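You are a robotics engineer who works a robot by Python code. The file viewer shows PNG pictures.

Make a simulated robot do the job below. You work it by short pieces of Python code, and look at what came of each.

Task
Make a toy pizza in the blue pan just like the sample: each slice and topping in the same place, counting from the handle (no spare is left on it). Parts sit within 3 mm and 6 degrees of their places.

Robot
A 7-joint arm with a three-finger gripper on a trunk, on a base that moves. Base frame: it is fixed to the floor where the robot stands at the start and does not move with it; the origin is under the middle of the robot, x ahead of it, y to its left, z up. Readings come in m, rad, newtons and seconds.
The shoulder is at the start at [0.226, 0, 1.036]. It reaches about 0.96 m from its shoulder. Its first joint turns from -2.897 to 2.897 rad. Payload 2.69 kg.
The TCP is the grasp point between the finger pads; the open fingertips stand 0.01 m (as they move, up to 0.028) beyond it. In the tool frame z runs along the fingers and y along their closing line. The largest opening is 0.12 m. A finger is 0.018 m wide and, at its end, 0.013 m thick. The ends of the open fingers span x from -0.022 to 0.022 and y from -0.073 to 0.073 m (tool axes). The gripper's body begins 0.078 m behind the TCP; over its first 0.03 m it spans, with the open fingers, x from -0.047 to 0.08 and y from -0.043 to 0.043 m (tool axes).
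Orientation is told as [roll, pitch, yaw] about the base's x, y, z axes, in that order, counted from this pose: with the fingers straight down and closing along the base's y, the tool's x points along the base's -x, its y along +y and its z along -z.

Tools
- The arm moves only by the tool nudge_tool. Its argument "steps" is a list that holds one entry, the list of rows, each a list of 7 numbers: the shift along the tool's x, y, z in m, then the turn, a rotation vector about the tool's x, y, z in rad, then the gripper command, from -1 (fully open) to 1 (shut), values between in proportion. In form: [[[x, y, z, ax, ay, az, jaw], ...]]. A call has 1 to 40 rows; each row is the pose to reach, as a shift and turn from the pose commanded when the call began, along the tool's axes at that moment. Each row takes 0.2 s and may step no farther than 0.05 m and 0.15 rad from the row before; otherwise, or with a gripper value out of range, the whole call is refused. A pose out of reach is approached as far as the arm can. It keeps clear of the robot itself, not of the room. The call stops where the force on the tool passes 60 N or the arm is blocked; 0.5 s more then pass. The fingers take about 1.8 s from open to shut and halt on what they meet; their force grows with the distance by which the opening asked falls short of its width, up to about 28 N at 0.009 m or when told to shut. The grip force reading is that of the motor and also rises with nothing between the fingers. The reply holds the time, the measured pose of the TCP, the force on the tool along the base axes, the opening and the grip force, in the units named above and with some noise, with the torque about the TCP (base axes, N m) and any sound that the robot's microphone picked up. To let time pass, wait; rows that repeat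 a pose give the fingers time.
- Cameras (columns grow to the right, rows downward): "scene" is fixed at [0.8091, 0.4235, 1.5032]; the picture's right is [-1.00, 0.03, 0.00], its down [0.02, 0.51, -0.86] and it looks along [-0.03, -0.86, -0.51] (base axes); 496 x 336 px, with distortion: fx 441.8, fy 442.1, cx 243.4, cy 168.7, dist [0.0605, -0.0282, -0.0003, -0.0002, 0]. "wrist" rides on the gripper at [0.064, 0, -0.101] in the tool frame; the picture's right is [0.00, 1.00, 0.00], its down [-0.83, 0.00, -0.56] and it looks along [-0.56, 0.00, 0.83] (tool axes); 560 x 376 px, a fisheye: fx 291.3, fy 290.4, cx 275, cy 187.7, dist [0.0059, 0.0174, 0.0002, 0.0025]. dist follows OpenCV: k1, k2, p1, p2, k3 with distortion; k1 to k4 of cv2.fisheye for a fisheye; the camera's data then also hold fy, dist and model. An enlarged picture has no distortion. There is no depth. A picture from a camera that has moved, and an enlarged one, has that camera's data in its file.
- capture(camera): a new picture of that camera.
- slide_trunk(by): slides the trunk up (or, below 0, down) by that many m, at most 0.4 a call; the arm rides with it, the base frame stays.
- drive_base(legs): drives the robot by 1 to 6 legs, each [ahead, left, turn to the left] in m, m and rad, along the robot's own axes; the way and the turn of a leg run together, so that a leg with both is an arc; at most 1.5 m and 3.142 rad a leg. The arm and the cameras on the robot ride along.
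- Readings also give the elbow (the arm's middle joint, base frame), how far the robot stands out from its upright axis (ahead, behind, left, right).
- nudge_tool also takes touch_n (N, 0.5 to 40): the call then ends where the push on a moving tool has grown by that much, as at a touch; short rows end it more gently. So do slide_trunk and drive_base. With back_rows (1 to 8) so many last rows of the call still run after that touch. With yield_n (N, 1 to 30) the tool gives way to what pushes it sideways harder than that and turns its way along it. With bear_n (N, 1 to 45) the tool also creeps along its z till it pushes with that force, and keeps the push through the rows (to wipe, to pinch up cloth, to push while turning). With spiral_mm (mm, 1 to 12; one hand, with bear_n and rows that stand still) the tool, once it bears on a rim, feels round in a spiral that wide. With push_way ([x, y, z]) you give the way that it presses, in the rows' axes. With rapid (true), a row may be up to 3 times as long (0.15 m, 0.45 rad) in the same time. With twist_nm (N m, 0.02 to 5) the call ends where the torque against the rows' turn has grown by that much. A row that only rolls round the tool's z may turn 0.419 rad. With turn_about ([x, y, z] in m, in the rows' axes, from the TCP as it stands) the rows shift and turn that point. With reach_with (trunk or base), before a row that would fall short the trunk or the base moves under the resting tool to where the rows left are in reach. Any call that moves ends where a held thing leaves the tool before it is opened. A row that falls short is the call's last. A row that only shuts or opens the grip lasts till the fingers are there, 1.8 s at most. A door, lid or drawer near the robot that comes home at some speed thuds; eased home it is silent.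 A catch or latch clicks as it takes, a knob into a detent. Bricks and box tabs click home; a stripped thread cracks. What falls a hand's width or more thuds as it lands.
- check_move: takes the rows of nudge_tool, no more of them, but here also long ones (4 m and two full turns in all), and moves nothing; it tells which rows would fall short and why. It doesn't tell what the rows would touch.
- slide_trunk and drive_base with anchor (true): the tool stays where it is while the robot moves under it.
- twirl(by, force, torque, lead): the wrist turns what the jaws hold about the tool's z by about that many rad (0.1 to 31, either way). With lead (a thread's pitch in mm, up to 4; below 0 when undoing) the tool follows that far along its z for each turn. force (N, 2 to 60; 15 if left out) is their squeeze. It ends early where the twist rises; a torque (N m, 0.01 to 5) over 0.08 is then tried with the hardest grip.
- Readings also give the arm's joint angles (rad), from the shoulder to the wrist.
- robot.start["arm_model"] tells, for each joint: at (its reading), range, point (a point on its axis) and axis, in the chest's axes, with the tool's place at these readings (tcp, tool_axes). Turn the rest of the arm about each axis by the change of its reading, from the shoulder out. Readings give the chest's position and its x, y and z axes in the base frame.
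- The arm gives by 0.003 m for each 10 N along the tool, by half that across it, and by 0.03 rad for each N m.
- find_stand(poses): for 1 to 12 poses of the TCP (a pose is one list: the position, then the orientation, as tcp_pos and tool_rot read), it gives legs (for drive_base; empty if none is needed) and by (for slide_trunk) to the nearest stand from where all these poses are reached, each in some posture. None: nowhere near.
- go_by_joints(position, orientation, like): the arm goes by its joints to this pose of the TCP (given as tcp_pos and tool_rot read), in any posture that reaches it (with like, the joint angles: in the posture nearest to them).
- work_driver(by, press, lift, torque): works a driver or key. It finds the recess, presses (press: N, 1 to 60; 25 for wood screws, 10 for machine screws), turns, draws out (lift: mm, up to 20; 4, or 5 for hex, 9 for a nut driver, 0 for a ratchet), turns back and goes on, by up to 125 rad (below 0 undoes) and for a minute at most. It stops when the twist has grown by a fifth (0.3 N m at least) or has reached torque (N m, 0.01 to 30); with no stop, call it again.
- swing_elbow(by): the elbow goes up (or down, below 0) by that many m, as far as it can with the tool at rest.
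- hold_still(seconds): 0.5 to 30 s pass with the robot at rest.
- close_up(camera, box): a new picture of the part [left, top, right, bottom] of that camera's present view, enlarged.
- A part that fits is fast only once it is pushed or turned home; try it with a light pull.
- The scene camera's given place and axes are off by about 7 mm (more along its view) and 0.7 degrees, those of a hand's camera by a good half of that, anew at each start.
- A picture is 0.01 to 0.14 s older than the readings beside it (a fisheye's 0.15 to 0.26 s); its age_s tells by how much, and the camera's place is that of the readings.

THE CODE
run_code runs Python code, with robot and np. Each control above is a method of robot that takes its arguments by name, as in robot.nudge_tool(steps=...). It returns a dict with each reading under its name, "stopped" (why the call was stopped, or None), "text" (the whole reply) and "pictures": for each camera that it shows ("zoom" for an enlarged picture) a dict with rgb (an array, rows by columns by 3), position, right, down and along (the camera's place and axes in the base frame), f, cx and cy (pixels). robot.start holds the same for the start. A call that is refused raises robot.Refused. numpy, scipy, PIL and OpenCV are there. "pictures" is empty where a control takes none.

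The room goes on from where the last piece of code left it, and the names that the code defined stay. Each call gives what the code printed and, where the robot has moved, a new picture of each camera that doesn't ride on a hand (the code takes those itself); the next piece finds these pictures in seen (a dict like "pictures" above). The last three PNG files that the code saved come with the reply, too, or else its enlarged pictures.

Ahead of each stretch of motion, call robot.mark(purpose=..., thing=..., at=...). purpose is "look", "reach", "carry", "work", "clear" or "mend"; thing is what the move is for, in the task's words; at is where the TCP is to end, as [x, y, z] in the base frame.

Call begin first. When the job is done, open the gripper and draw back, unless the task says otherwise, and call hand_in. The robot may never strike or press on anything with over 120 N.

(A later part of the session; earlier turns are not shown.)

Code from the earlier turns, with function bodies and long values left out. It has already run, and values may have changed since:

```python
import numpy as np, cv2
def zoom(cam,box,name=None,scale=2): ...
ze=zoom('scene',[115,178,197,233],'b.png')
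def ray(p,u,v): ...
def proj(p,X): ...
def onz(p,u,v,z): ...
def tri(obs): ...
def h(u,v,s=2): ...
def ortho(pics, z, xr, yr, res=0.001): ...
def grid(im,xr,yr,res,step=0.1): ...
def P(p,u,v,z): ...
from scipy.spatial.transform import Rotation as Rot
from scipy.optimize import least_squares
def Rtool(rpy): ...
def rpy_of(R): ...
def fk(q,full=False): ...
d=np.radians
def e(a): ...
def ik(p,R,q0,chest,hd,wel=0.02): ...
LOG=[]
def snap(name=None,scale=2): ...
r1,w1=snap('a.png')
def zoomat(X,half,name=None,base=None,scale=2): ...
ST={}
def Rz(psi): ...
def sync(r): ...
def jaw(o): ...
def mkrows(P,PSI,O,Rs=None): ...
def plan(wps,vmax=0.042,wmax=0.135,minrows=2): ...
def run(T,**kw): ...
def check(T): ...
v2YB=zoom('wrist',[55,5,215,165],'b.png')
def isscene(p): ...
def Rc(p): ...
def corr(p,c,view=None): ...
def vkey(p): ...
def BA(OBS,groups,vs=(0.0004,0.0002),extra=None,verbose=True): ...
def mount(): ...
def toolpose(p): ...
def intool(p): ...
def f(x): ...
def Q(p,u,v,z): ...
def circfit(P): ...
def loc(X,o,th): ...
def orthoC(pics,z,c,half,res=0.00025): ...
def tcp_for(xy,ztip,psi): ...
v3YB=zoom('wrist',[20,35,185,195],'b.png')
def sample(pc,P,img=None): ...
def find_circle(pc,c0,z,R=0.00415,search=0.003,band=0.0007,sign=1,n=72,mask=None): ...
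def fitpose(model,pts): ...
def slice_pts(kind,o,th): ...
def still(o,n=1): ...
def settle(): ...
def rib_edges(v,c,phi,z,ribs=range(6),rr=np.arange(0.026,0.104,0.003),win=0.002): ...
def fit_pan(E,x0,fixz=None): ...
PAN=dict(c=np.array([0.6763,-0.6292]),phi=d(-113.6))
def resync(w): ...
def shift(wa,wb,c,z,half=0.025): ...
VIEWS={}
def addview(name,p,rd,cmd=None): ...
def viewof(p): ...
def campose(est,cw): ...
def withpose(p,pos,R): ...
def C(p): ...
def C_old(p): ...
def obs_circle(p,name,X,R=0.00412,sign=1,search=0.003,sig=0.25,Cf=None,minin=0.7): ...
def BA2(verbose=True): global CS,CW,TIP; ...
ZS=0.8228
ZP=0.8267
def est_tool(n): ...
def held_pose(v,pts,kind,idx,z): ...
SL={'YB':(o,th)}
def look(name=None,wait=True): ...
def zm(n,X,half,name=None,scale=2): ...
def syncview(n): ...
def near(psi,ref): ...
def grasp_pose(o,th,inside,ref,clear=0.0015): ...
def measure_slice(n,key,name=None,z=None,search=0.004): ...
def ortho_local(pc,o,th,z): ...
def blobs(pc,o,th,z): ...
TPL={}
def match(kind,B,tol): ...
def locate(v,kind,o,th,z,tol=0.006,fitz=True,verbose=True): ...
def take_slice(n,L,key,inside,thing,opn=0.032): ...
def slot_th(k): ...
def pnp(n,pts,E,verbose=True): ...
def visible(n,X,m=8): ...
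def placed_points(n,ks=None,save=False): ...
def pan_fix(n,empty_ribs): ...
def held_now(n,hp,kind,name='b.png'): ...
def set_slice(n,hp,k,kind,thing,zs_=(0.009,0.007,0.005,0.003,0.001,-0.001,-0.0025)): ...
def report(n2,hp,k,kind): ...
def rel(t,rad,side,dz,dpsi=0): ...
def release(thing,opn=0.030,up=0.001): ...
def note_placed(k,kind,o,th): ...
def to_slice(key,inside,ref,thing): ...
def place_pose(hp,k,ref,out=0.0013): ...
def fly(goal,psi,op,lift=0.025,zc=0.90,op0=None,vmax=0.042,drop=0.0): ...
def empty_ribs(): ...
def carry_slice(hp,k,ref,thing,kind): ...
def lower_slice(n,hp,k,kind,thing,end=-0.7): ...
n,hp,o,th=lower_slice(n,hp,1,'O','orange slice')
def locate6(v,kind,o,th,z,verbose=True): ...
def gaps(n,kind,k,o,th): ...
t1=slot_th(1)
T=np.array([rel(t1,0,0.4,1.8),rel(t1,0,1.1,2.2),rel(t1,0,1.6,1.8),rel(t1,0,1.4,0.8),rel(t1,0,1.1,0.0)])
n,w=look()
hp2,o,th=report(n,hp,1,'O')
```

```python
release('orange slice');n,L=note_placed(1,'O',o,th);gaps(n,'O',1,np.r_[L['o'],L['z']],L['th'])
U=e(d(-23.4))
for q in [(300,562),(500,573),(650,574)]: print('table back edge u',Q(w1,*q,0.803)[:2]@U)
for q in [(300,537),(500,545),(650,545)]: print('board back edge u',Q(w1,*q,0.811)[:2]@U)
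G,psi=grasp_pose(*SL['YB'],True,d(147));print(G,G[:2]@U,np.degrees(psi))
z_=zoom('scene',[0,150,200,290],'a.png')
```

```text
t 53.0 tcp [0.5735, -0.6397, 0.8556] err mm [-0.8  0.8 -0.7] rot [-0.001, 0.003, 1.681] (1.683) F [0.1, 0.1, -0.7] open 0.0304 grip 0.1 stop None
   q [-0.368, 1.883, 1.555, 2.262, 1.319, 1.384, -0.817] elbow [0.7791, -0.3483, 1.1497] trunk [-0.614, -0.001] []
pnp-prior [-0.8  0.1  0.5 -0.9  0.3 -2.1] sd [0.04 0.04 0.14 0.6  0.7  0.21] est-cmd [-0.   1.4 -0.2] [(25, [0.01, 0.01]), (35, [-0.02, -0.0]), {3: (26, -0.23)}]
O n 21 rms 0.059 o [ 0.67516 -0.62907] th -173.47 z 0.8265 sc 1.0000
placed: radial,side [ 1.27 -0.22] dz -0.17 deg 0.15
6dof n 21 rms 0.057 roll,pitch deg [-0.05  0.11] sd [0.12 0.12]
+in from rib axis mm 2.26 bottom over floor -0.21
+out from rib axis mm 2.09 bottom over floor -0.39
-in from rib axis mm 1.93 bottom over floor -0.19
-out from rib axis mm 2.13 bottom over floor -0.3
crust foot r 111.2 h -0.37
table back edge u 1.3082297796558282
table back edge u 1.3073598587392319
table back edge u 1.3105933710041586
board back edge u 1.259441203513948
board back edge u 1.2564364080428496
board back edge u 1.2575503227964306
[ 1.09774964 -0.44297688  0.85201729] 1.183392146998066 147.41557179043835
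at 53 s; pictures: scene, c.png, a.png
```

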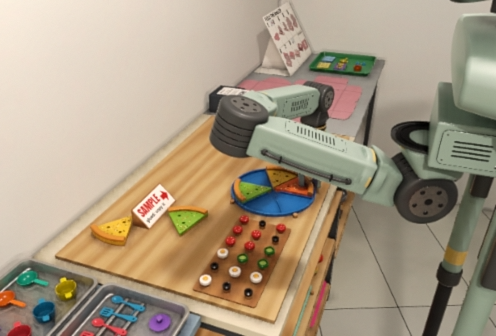

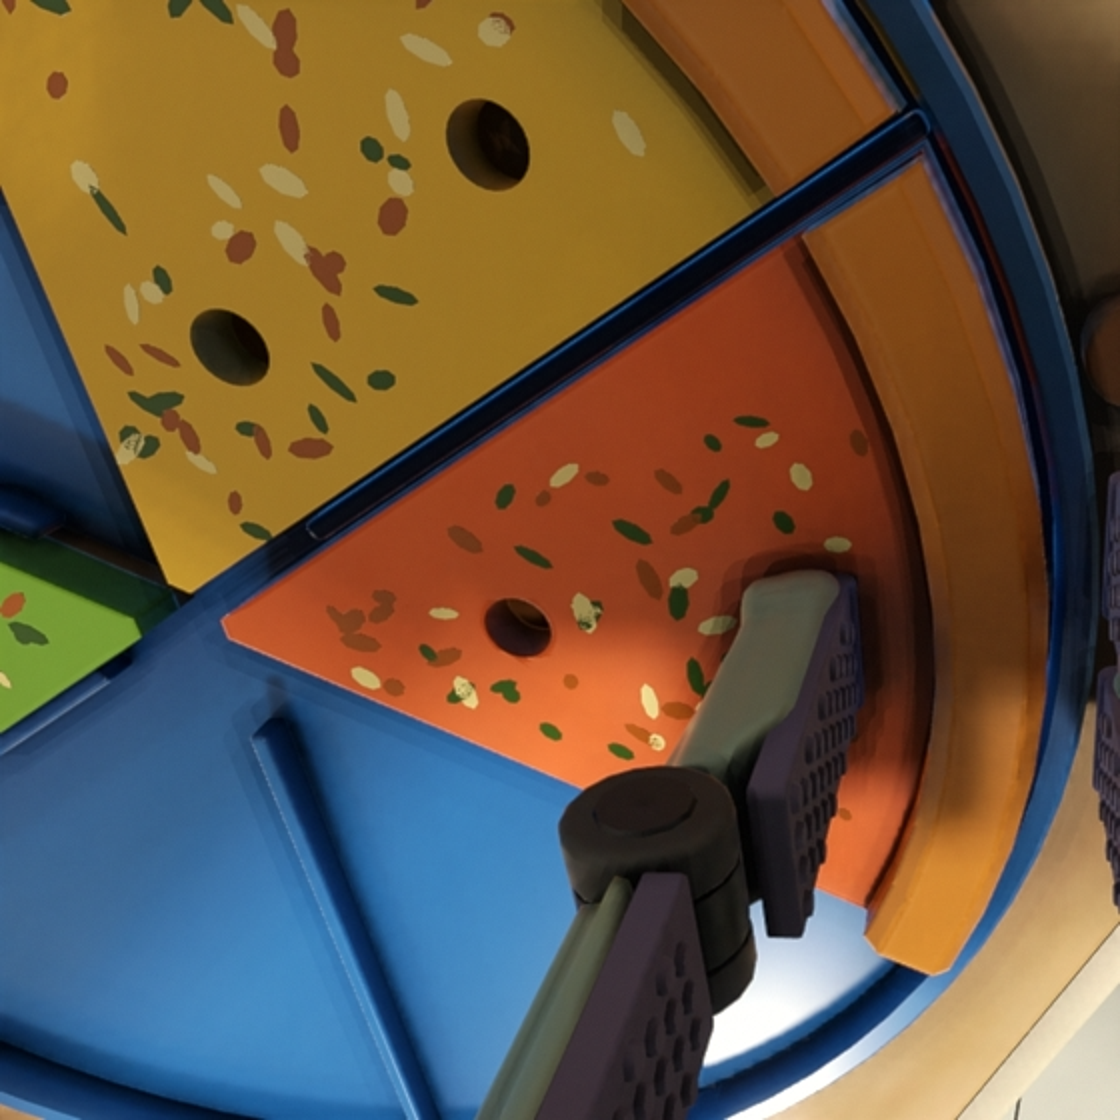

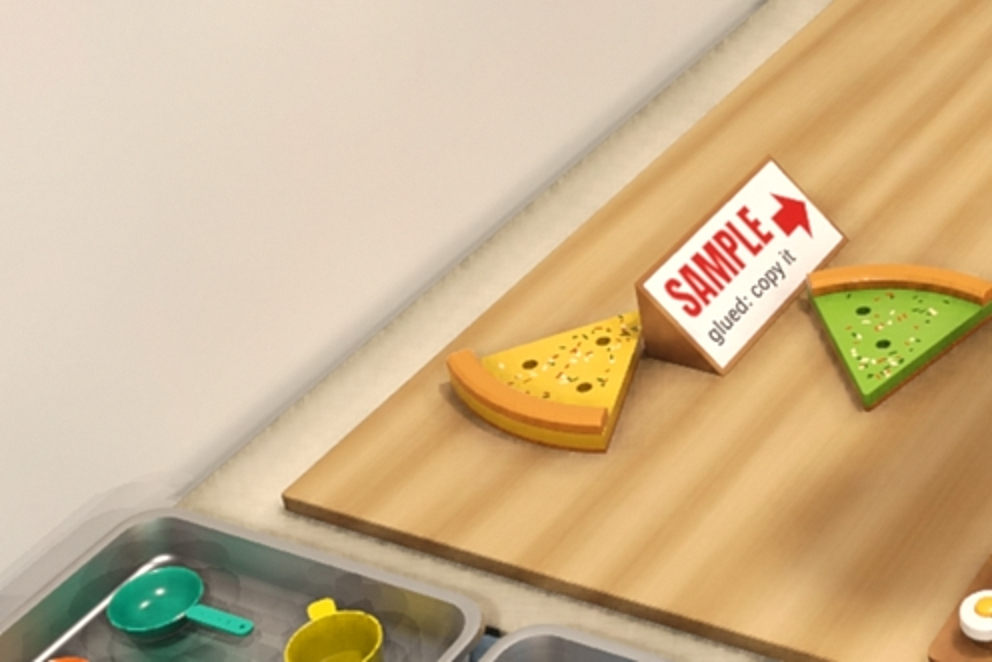

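```python
print('sign back foot',Q(v3YB,595,262,0.8108) if 0 else Q(v2YB,700,333,0.8108), Q(ze,222,567,0.8108))
def to_slice(key,inside,ref,thing,zc=0.90,drop=0):
    G,psi=grasp_pose(*SL[key],inside,ref);print(G,np.degrees(psi))
    T=fly(G+[0,0,0.02],psi,0.032,zc=zc,drop=drop);c=check(T);print(len(T),c);assert 'every row' in c
    robot.mark(purpose='reach',thing=thing,at=list(map(float,G)))
    run(T);n,w=look('a.png');o,th=SL[key]
    v=zm(n,np.r_[o+0.06*e(th),ZS],110,'b.png');L=locate(v,key[0],o,th,ZS);print('expected',o,np.degrees(th))
    return n,L
n,L=to_slice('YB',True,d(147),'yellow slice',zc=0.93,drop=0.02)
```

```text
sign back foot [ 1.04291528 -0.49655791  0.8108    ] [ 1.04330566 -0.49744503  0.8108    ]
[ 1.09774964 -0.44297688  0.85201729] 147.41557179043835
19 every row is in reach
t 57.2 tcp [1.0967, -0.443, 0.874] err mm [-1. -0.  2.] rot [0.002, -0.002, 2.574] (2.573) F [-0.4, 0.4, 0.4] open 0.0313 grip 0.0 stop None
   q [-0.648, 1.707, 1.609, 0.911, 1.436, 1.625, -0.099] elbow [0.7932, -0.2459, 1.0845] trunk [-0.614, -0.001] []
Y n 11 rms 0.037 o [ 1.0439  -0.52732] th 57.48 z 0.8236 sc 1.0000
expected [ 1.04324921 -0.52824788] 57.41557179043836
at 58 s; pictures: scene, a.png, b.png
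```

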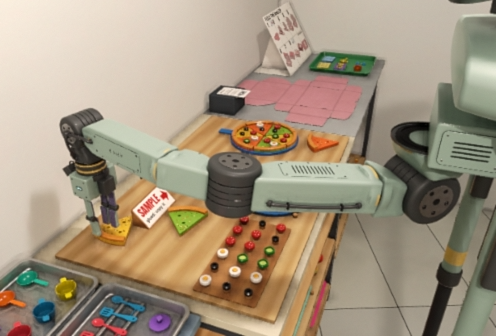

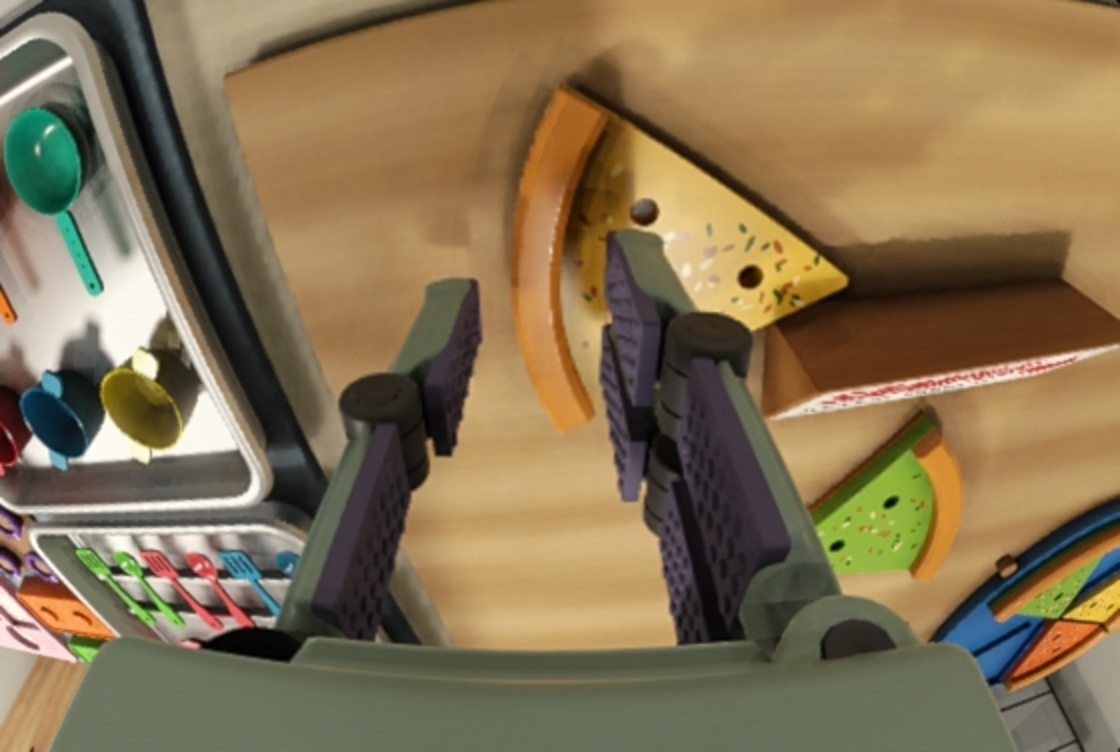

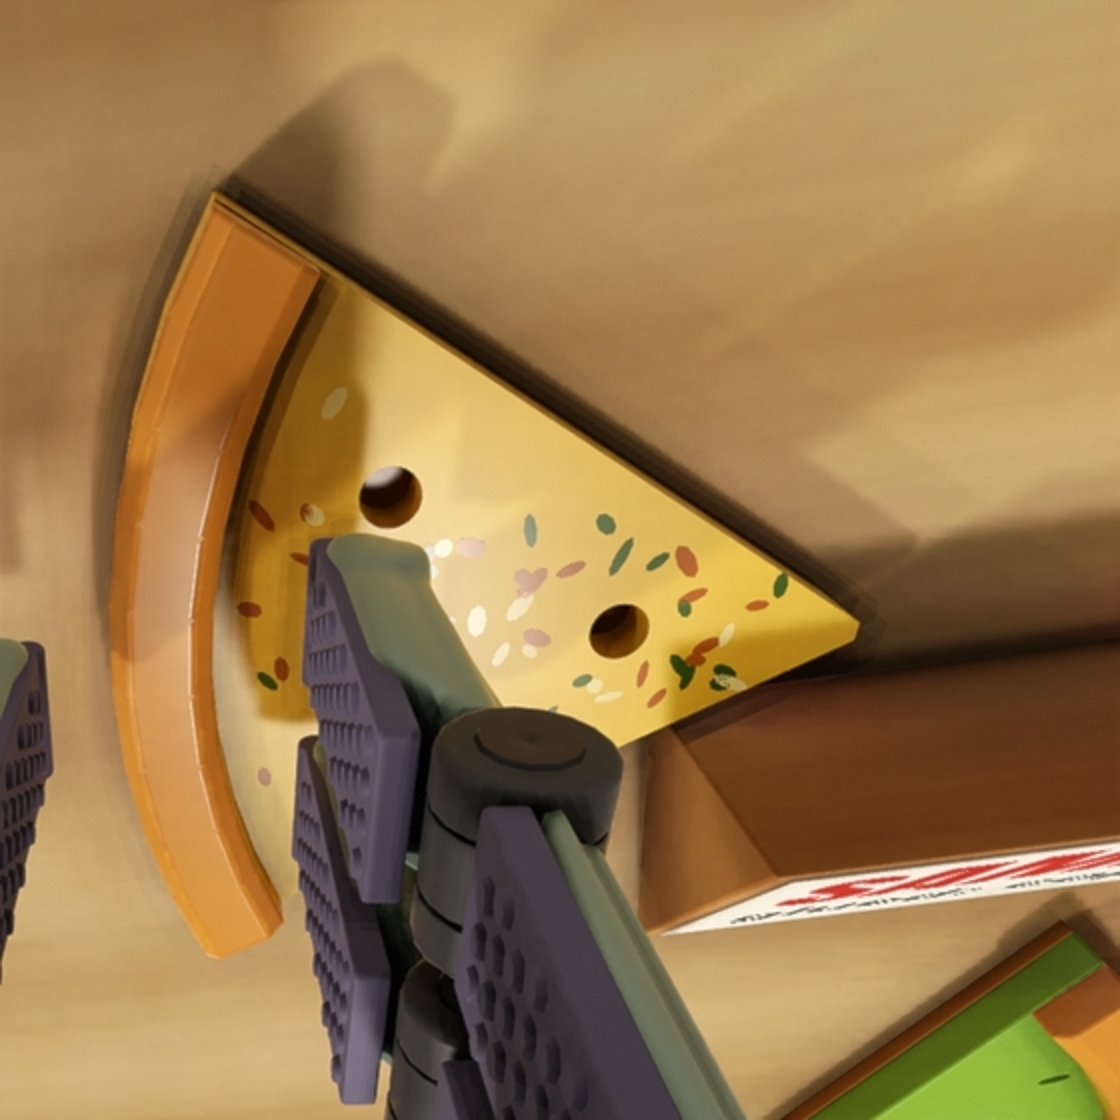

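```python
hp=take_slice(n,L,'YB',True,'yellow slice')
```

```text
move [  0.8  -0.5 -20.8] 0.01
t 59.0 tcp [1.0974, -0.4422, 0.8526] err mm [-0.9 -0.2 -0.2] rot [0.002, -0.002, 2.573] (2.574) F [0.2, -0.2, 0.2] open 0.0313 grip 0.5 stop None
   q [-0.646, 1.681, 1.623, 0.913, 1.45, 1.597, -0.101] elbow [0.797, -0.2459, 1.0728] trunk [-0.614, -0.001] []
Y n 11 rms 0.034 o [ 1.04338 -0.52744] th 57.44 z 0.8216 sc 1.0000
t 60.0 tcp [1.0974, -0.4422, 0.8524] err mm [-0.9 -0.2 -0.4] rot [0.002, -0.002, 2.573] (2.574) F [0.0, 0.5, 0.9] open 0.0161 grip 23.6 stop None
   q [-0.646, 1.681, 1.623, 0.915, 1.45, 1.597, -0.101] elbow [0.797, -0.2459, 1.0728] trunk [-0.614, -0.001] []
Y n 13 rms 0.068 o [ 1.04465 -0.52754] th 58.15 z 0.8231 sc 1.0000
held (array([0.00028113, 0.10073179, 0.02907411]), array([-1.14834632e-02, -9.99934031e-01,  2.51759964e-04]))
at 60 s; pictures: scene, a.png, b.png
```

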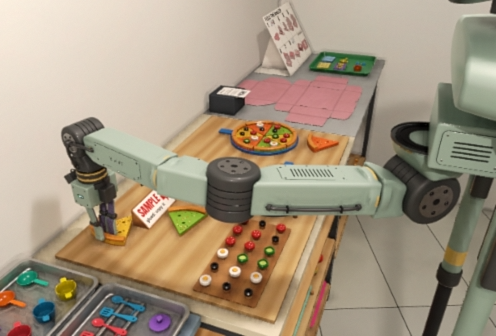

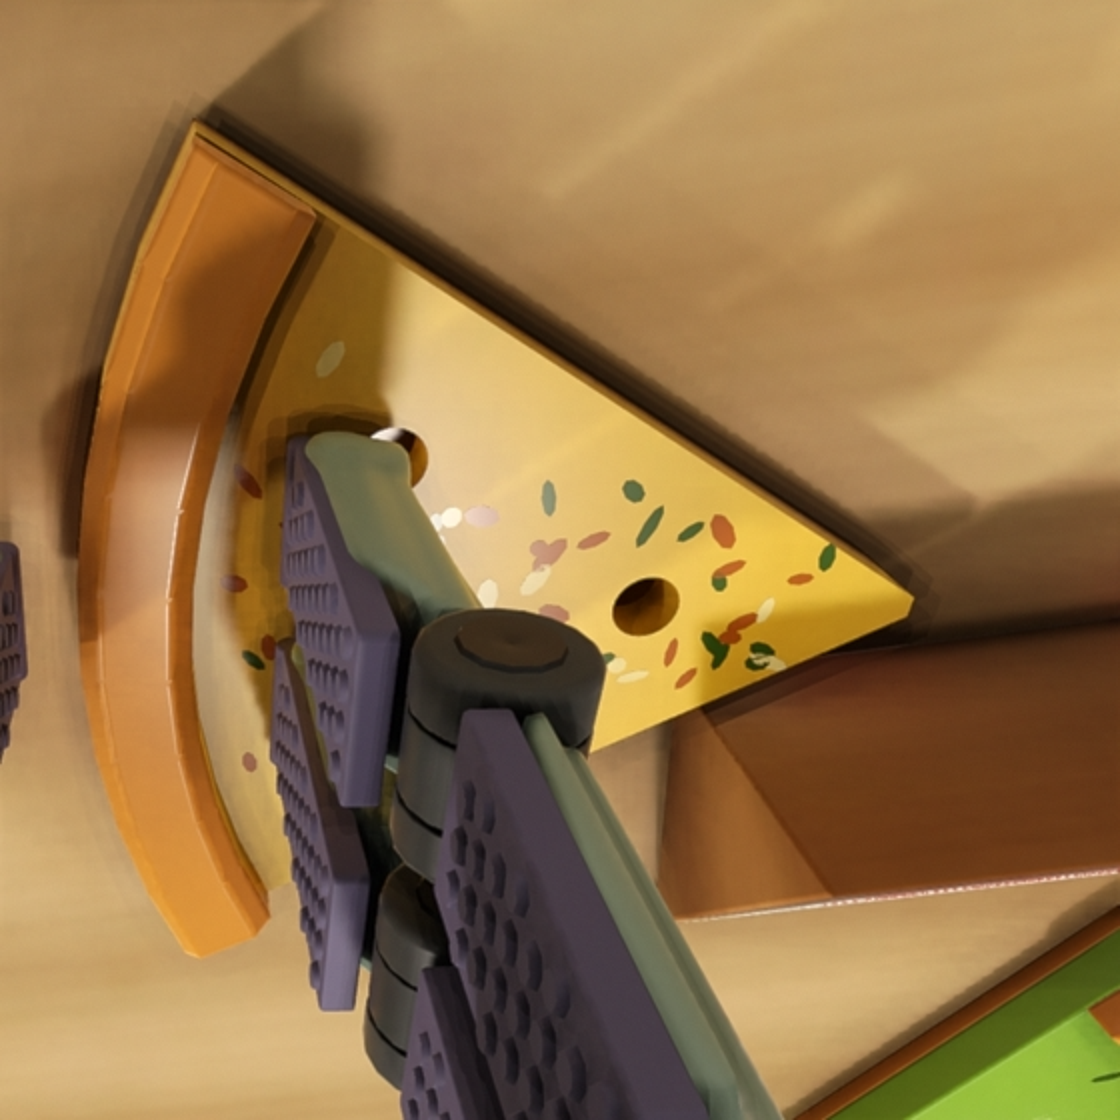

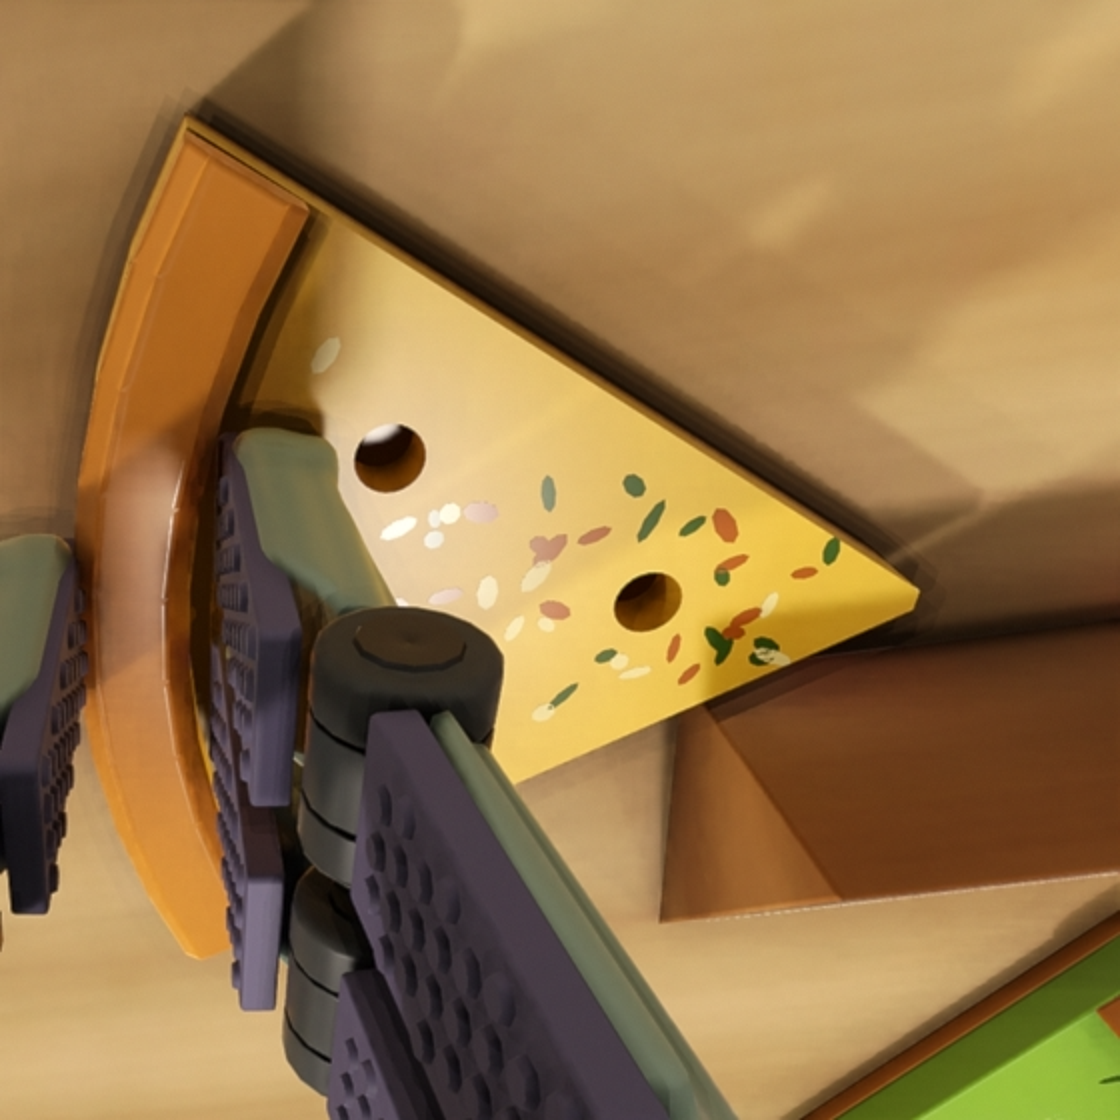

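```python
def carry_slice(hp,k,ref,thing,kind,zc=0.905,first=None):
    Pp,psi=place_pose(hp,k,ref,out=0.004);print(Pp,np.degrees(psi))
    goal=Pp+[0,0,0.012]
    if first is None: T=fly(goal,psi,ST['open'],lift=0.03,zc=zc,vmax=0.036,drop=0.017)
    else:
        p0=ST['p'].copy();s0=ST['psi'];op=ST['open'];top=goal+[0,0,0.017]
        T=plan([(p0+a,s0,op) for a in first]+[(np.r_[(p0+(goal-p0)*0.25)[:2],zc],s0+(psi-s0)*0.25,op),(np.r_[(p0+(goal-p0)*0.9)[:2],top[2]+0.016],s0+(psi-s0)*0.9,op),(top,psi,op)],vmax=0.034)
        T=np.vstack([T]+[[*(goal+[0,0,0.017*f_]),psi,op] for f_ in (0.55,0.2,0)]);print(T[:6,:3].round(3))
    c=check(T);print(len(T),c);assert 'every row' in c
    robot.mark(purpose='carry',thing=thing,at=list(map(float,place_pose(hp,k,ref)[0])))
    run(T);n,w=look('a.png')
    return (n,)+report(n,hp,k,kind)
syncview(max(VIEWS))
n,hp,o,th=carry_slice(hp,3,d(156),'yellow slice','Y',zc=0.935,first=[np.array([0.005,0.003,0.02]),np.array([0.005,0.003,0.066])])
```

```text
[ 0.71921333 -0.5335539   0.85577411] 155.71983590404514
[[ 1.103 -0.44   0.87 ]
 [ 1.104 -0.439  0.904]
 [ 1.086 -0.444  0.927]
 [ 1.054 -0.452  0.932]
 [ 1.02  -0.461  0.935]
 [ 0.987 -0.469  0.935]]
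18 every row is in reach
t 63.9 tcp [0.7194, -0.5357, 0.8679] err mm [ 0.2 -2.1  0.1] rot [-0.003, 0.0, 2.719] (2.718) F [-0.9, -0.5, -1.1] open 0.0161 grip 23.3 stop None
   q [-0.857, 1.834, 1.492, 2.253, 1.318, 1.468, -1.374] elbow [0.7666, -0.1778, 1.1339] trunk [-0.614, -0.001] []
pnp-prior [-1.  -1.1  0.5 -1.2 -3.2 -2.2] sd [0.03 0.04 0.12 0.64 0.51 0.25] est-cmd [-0.  -1.8  0.7] [(16, [-0.06, 0.13]), (37, [-0.01, -0.02]), (26, [0.05, -0.02])]
Y n 18 rms 0.065 o [ 0.67772 -0.62729] th 66.22 z 0.8388 sc 1.0000
slip mm [-0.25  0.21  0.2 ] [ 2.6 -0.   3.9]
tool [ 7.1920e-01 -5.3540e-01  8.6850e-01 -4.2000e-03 -7.0000e-04  2.7177e+00]
slice: radial,side(apex),side(crust) mm [ 2.22 -0.42] -0.7 dz mm 12.12 deg -0.16 F [-0.7, -0.2, -0.3]
at 64 s; pictures: scene, a.png, b.png
```

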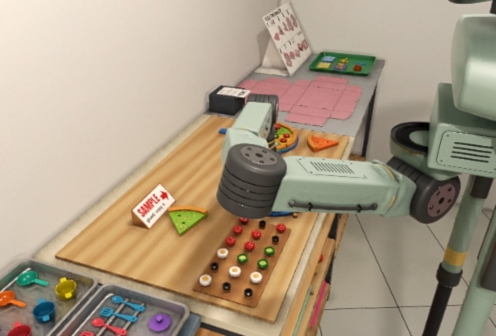

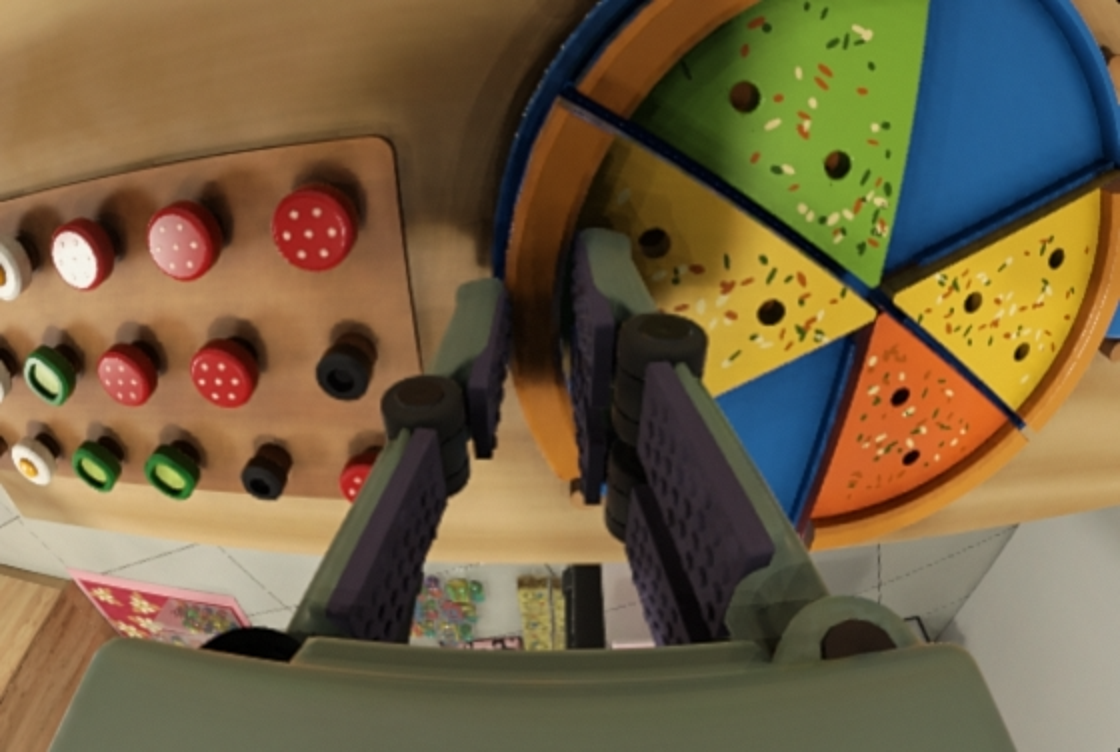

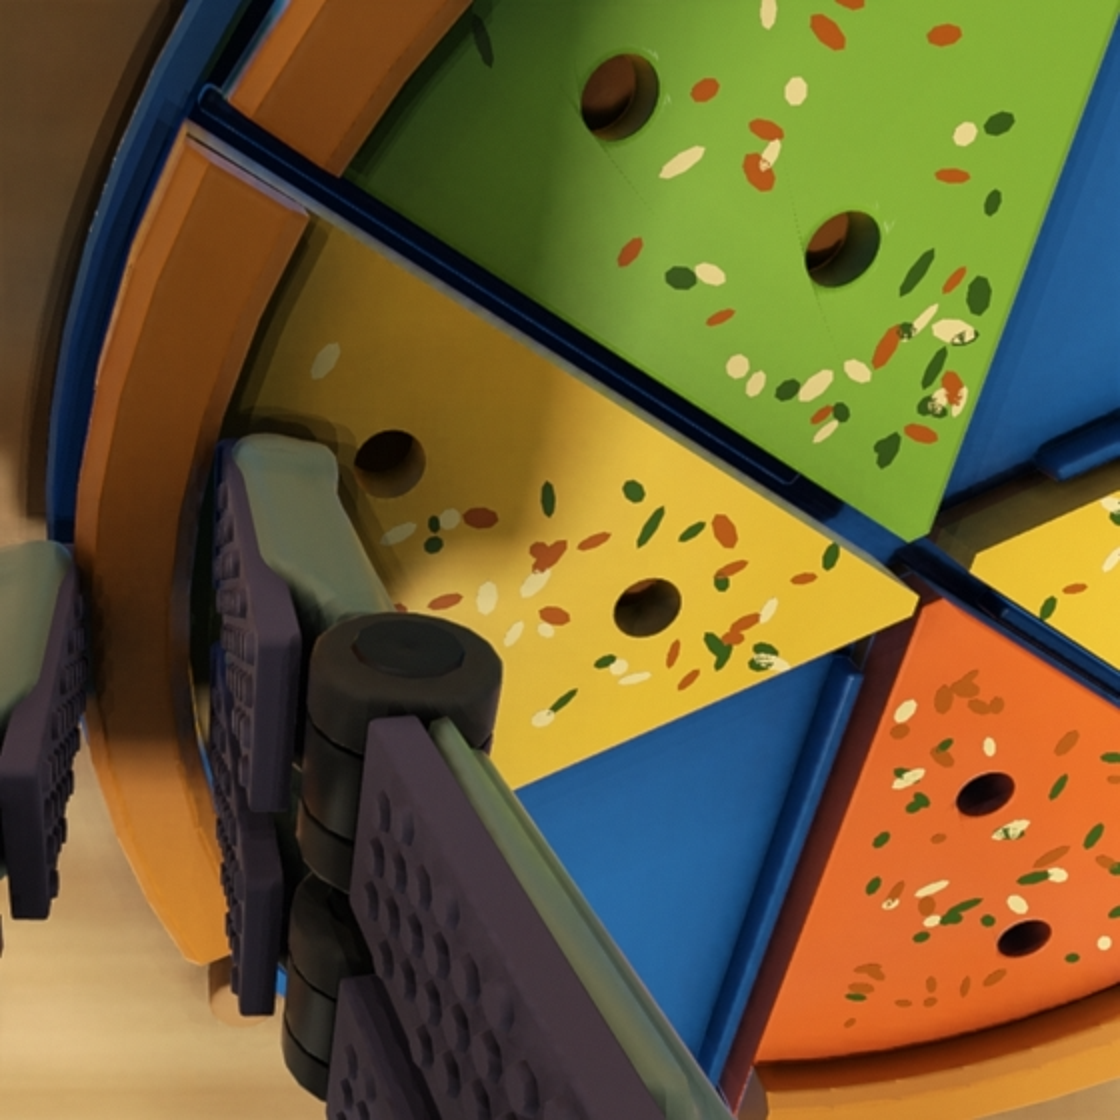

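```python
nT=n
vTa=zoom('wrist',[100,70,220,220]);vTa['view']=n
vTb=zoom('wrist',[0,90,130,260]);vTb['view']=n
def tip_in(n,hp,k,kind,thing,rho=1.0,end=-0.6):
    syncview(n);Pp,psi=place_pose(hp,k,ST['psi'],out=0);t=slot_th(k);er=np.r_[e(t),0];et=np.r_[e(t+np.pi/2),0]
    foot=np.r_[PAN['c']+0.11*e(t),ZP-0.012]
    prof=[(11.7,1.5,3.2),(11.3,3.2,3.6),(10.9,4.6,3.5),(10.7,4.7,2.2),(10.4,4.6,rho),(8,3.6,rho),(5.5,2.4,rho),(3,1.2,rho),(1,0.3,rho),(0,0,rho),(end,0,rho)]
    P=[];Rs=[]
    for hh,al,rr in prof:
        Rp=Rot.from_rotvec(-et*d(al)).as_matrix()
        P.append(foot+Rp@(Pp-foot)+er*rr*1e-3+[0,0,hh*1e-3]);Rs.append(Rp@Rz(psi))
    apex=Rot.from_rotvec(-et*d(4.6)).as_matrix()@(-0.105*er);assert apex[2]<0
    rows=mkrows(P,[psi]*len(P),[ST['open']]*len(P),Rs)
    robot.mark(purpose='carry',thing=thing,at=list(map(float,Pp+er*rho*1e-3)))
    r=robot.nudge_tool(steps=[rows],touch_n=7);ST['r']=r;LOG.append(r['text'])
    print(r['stopped'],r['tcp_pos'],r['tool_rot'],r['ft_force'],r['wrist_torque'])
    if r['stopped']: sync(r);return None
    ST['p']=P[-1];ST['psi']=psi;ST['R']=Rz(psi)
    n2,w=look();h2,o,th=report(n2,hp,k,kind);gaps(n2,kind,k,o,th)
    return n2,h2,o,th
res=tip_in(n,hp,3,'Y','yellow slice')
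```

```text
None [0.7173, -0.5362, 0.856] [0.0, 0.002, 2.721] [-0.4, -1.3, 2.9] [-0.12, 0.13, 0.04]
pnp-prior [-0.7 -0.4 -0.3 -1.1 -2.6 -2.2] sd [0.03 0.04 0.09 0.52 0.55 0.25] est-cmd [-0.5  0.3  0.6] [(16, [-0.06, 0.14]), (37, [-0.01, -0.02]), (22, [0.06, -0.03])]
Y n 17 rms 0.057 o [ 0.67645 -0.62791] th 66.37 z 0.8267 sc 1.0000
slip mm [ 0.1  -0.08 -0.08] [ 0.3 -0.  -3.3]
tool [ 7.1760e-01 -5.3580e-01  8.5590e-01 -9.0000e-04 -2.4000e-03  2.7207e+00]
slice: radial,side(apex),side(crust) mm [1.14 0.49] 0.49 dz mm -0.04 deg -0.0 F [0.2, 0.0, 2.6]
6dof n 18 rms 0.052 roll,pitch deg [ 0.23 -0.14] sd [0.14 0.15]
+in from rib axis mm 1.61 bottom over floor -0.02
+out from rib axis mm 1.65 bottom over floor 0.33
-in from rib axis mm 2.57 bottom over floor -0.1
-out from rib axis mm 2.54 bottom over floor -0.1
crust foot r 111.19 h 0.15
at 67 s; pictures: scene, b.png
```

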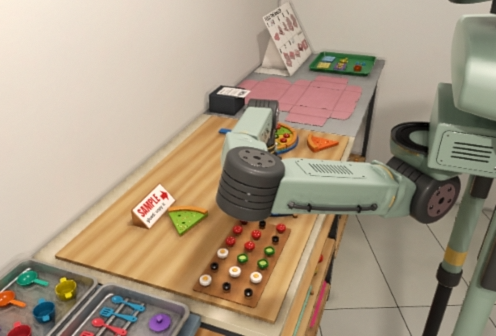

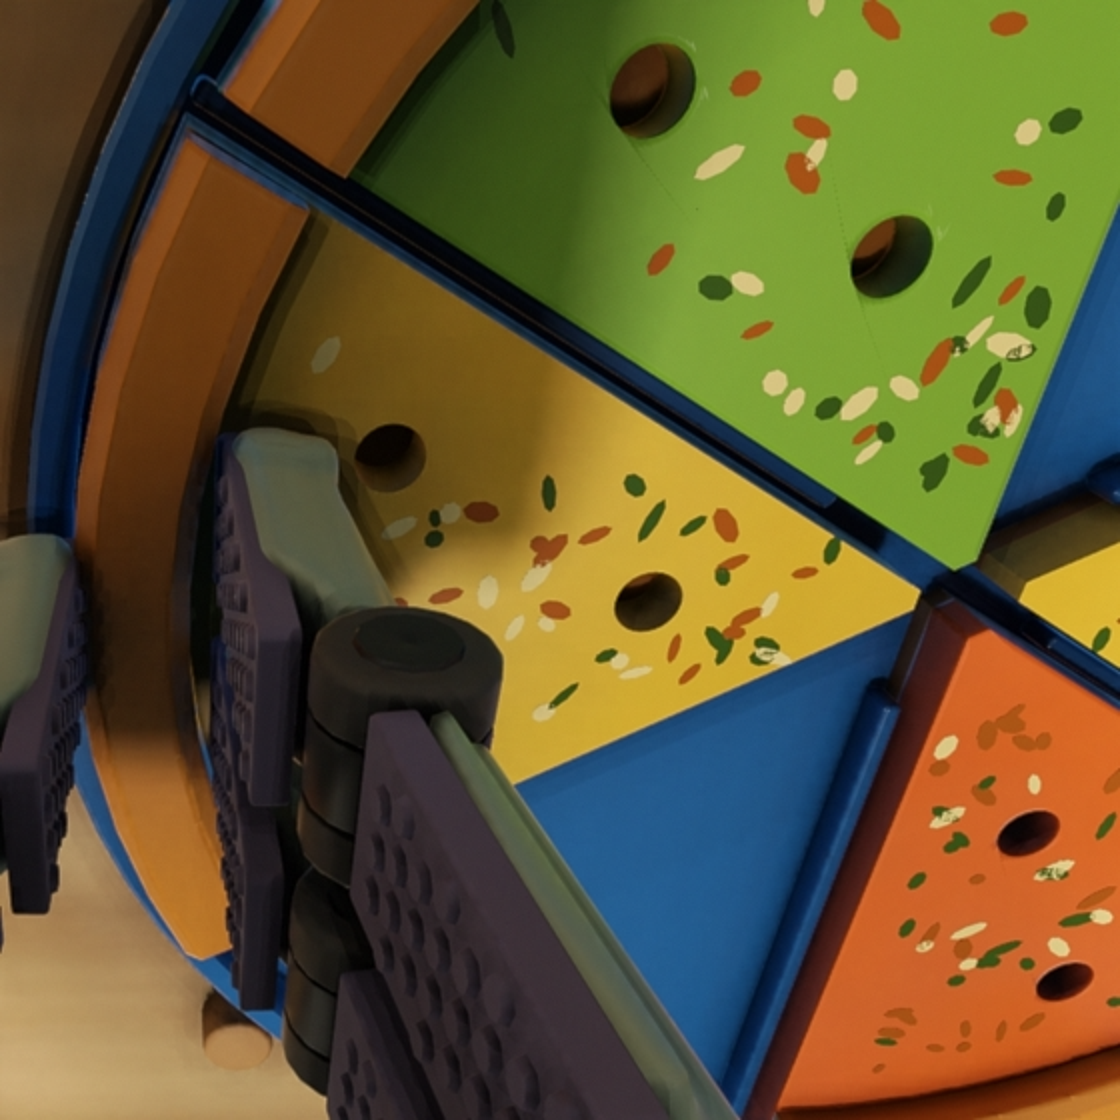

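```python
n,hp,o,th=res
release('yellow slice',up=0.001);note_placed(3,'Y',o,th)
n,L=to_slice('GA',False,d(172),'green slice',zc=0.89)
if L is not None and np.linalg.norm(L['o']-SL['GA'][0])<0.004: hp=take_slice(n,L,'GA',False,'green slice')
```

```text
t 68.0 tcp [0.7176, -0.5357, 0.8562] err mm [-0.5  0.4 -0.2] rot [0.002, 0.0, 2.723] (2.720) F [-0.2, 0.6, 0.4] open 0.0298 grip 0.0 stop None
   q [-0.855, 1.822, 1.522, 2.262, 1.346, 1.445, -1.384] elbow [0.7656, -0.1806, 1.1259] trunk [-0.614, -0.001] []
pnp-prior [-0.6 -0.4 -0.3 -0.9 -3.1 -1.8] sd [0.03 0.04 0.11 0.61 0.54 0.27] est-cmd [-0.2  0.6 -0.2] [(16, [-0.05, 0.15]), (37, [-0.02, -0.03]), (22, [0.07, -0.03])]
Y n 14 rms 0.053 o [ 0.67614 -0.62893] th 66.27 z 0.8267 sc 1.0000
placed: radial,side [0.09 0.37] dz 0.02 deg -0.11
[ 0.90836285 -0.54160548  0.85201729] 172.04305178323597
7 every row is in reach
t 69.9 tcp [0.9087, -0.5417, 0.871] err mm [ 0.3 -0.1 -1. ] rot [0.0, -0.003, 3.003] (3.003) F [-0.1, 0.2, 0.4] open 0.0314 grip 0.1 stop None
   q [-0.775, 1.803, 1.604, 1.674, 1.339, 1.515, -1.155] elbow [0.7775, -0.207, 1.1194] trunk [-0.614, -0.001] []
G n 21 rms 0.051 o [ 0.92199 -0.43854] th -97.93 z 0.8229 sc 1.0000
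expected [ 0.92256567 -0.43999328] -97.95694821676406
move [ -0.1   0.2 -18.7] -0.07
t 71.8 tcp [0.9079, -0.5423, 0.8538] err mm [ 0.1 -2.1  1.7] rot [0.0, 0.0, 3.004] (3.003) F [0.3, 0.3, -0.9] open 0.0314 grip 0.0 stop None
   q [-0.773, 1.784, 1.63, 1.686, 1.365, 1.489, -1.164] elbow [0.7771, -0.207, 1.1117] trunk [-0.614, -0.001] []
G n 22 rms 0.057 o [ 0.92229 -0.43848] th -97.93 z 0.8223 sc 1.0000
t 73.0 tcp [0.9079, -0.5423, 0.8537] err mm [ 0.1 -2.1  1.6] rot [0.0, 0.0, 3.004] (3.003) F [-0.2, 0.1, 0.0] open 0.0141 grip 23.1 stop None
   q [-0.775, 1.784, 1.63, 1.688, 1.367, 1.489, -1.164] elbow [0.7771, -0.207, 1.1117] trunk [-0.614, -0.001] []
G n 25 rms 0.061 o [ 0.92202 -0.43987] th -97.85 z 0.8222 sc 1.0000
held (array([-0.0004666 , -0.10203838,  0.03044969]), array([ 1.16811412e-04,  9.99999464e-01, -1.02868529e-03]))
at 73 s; pictures: scene, c.png, a.png, b.png
```

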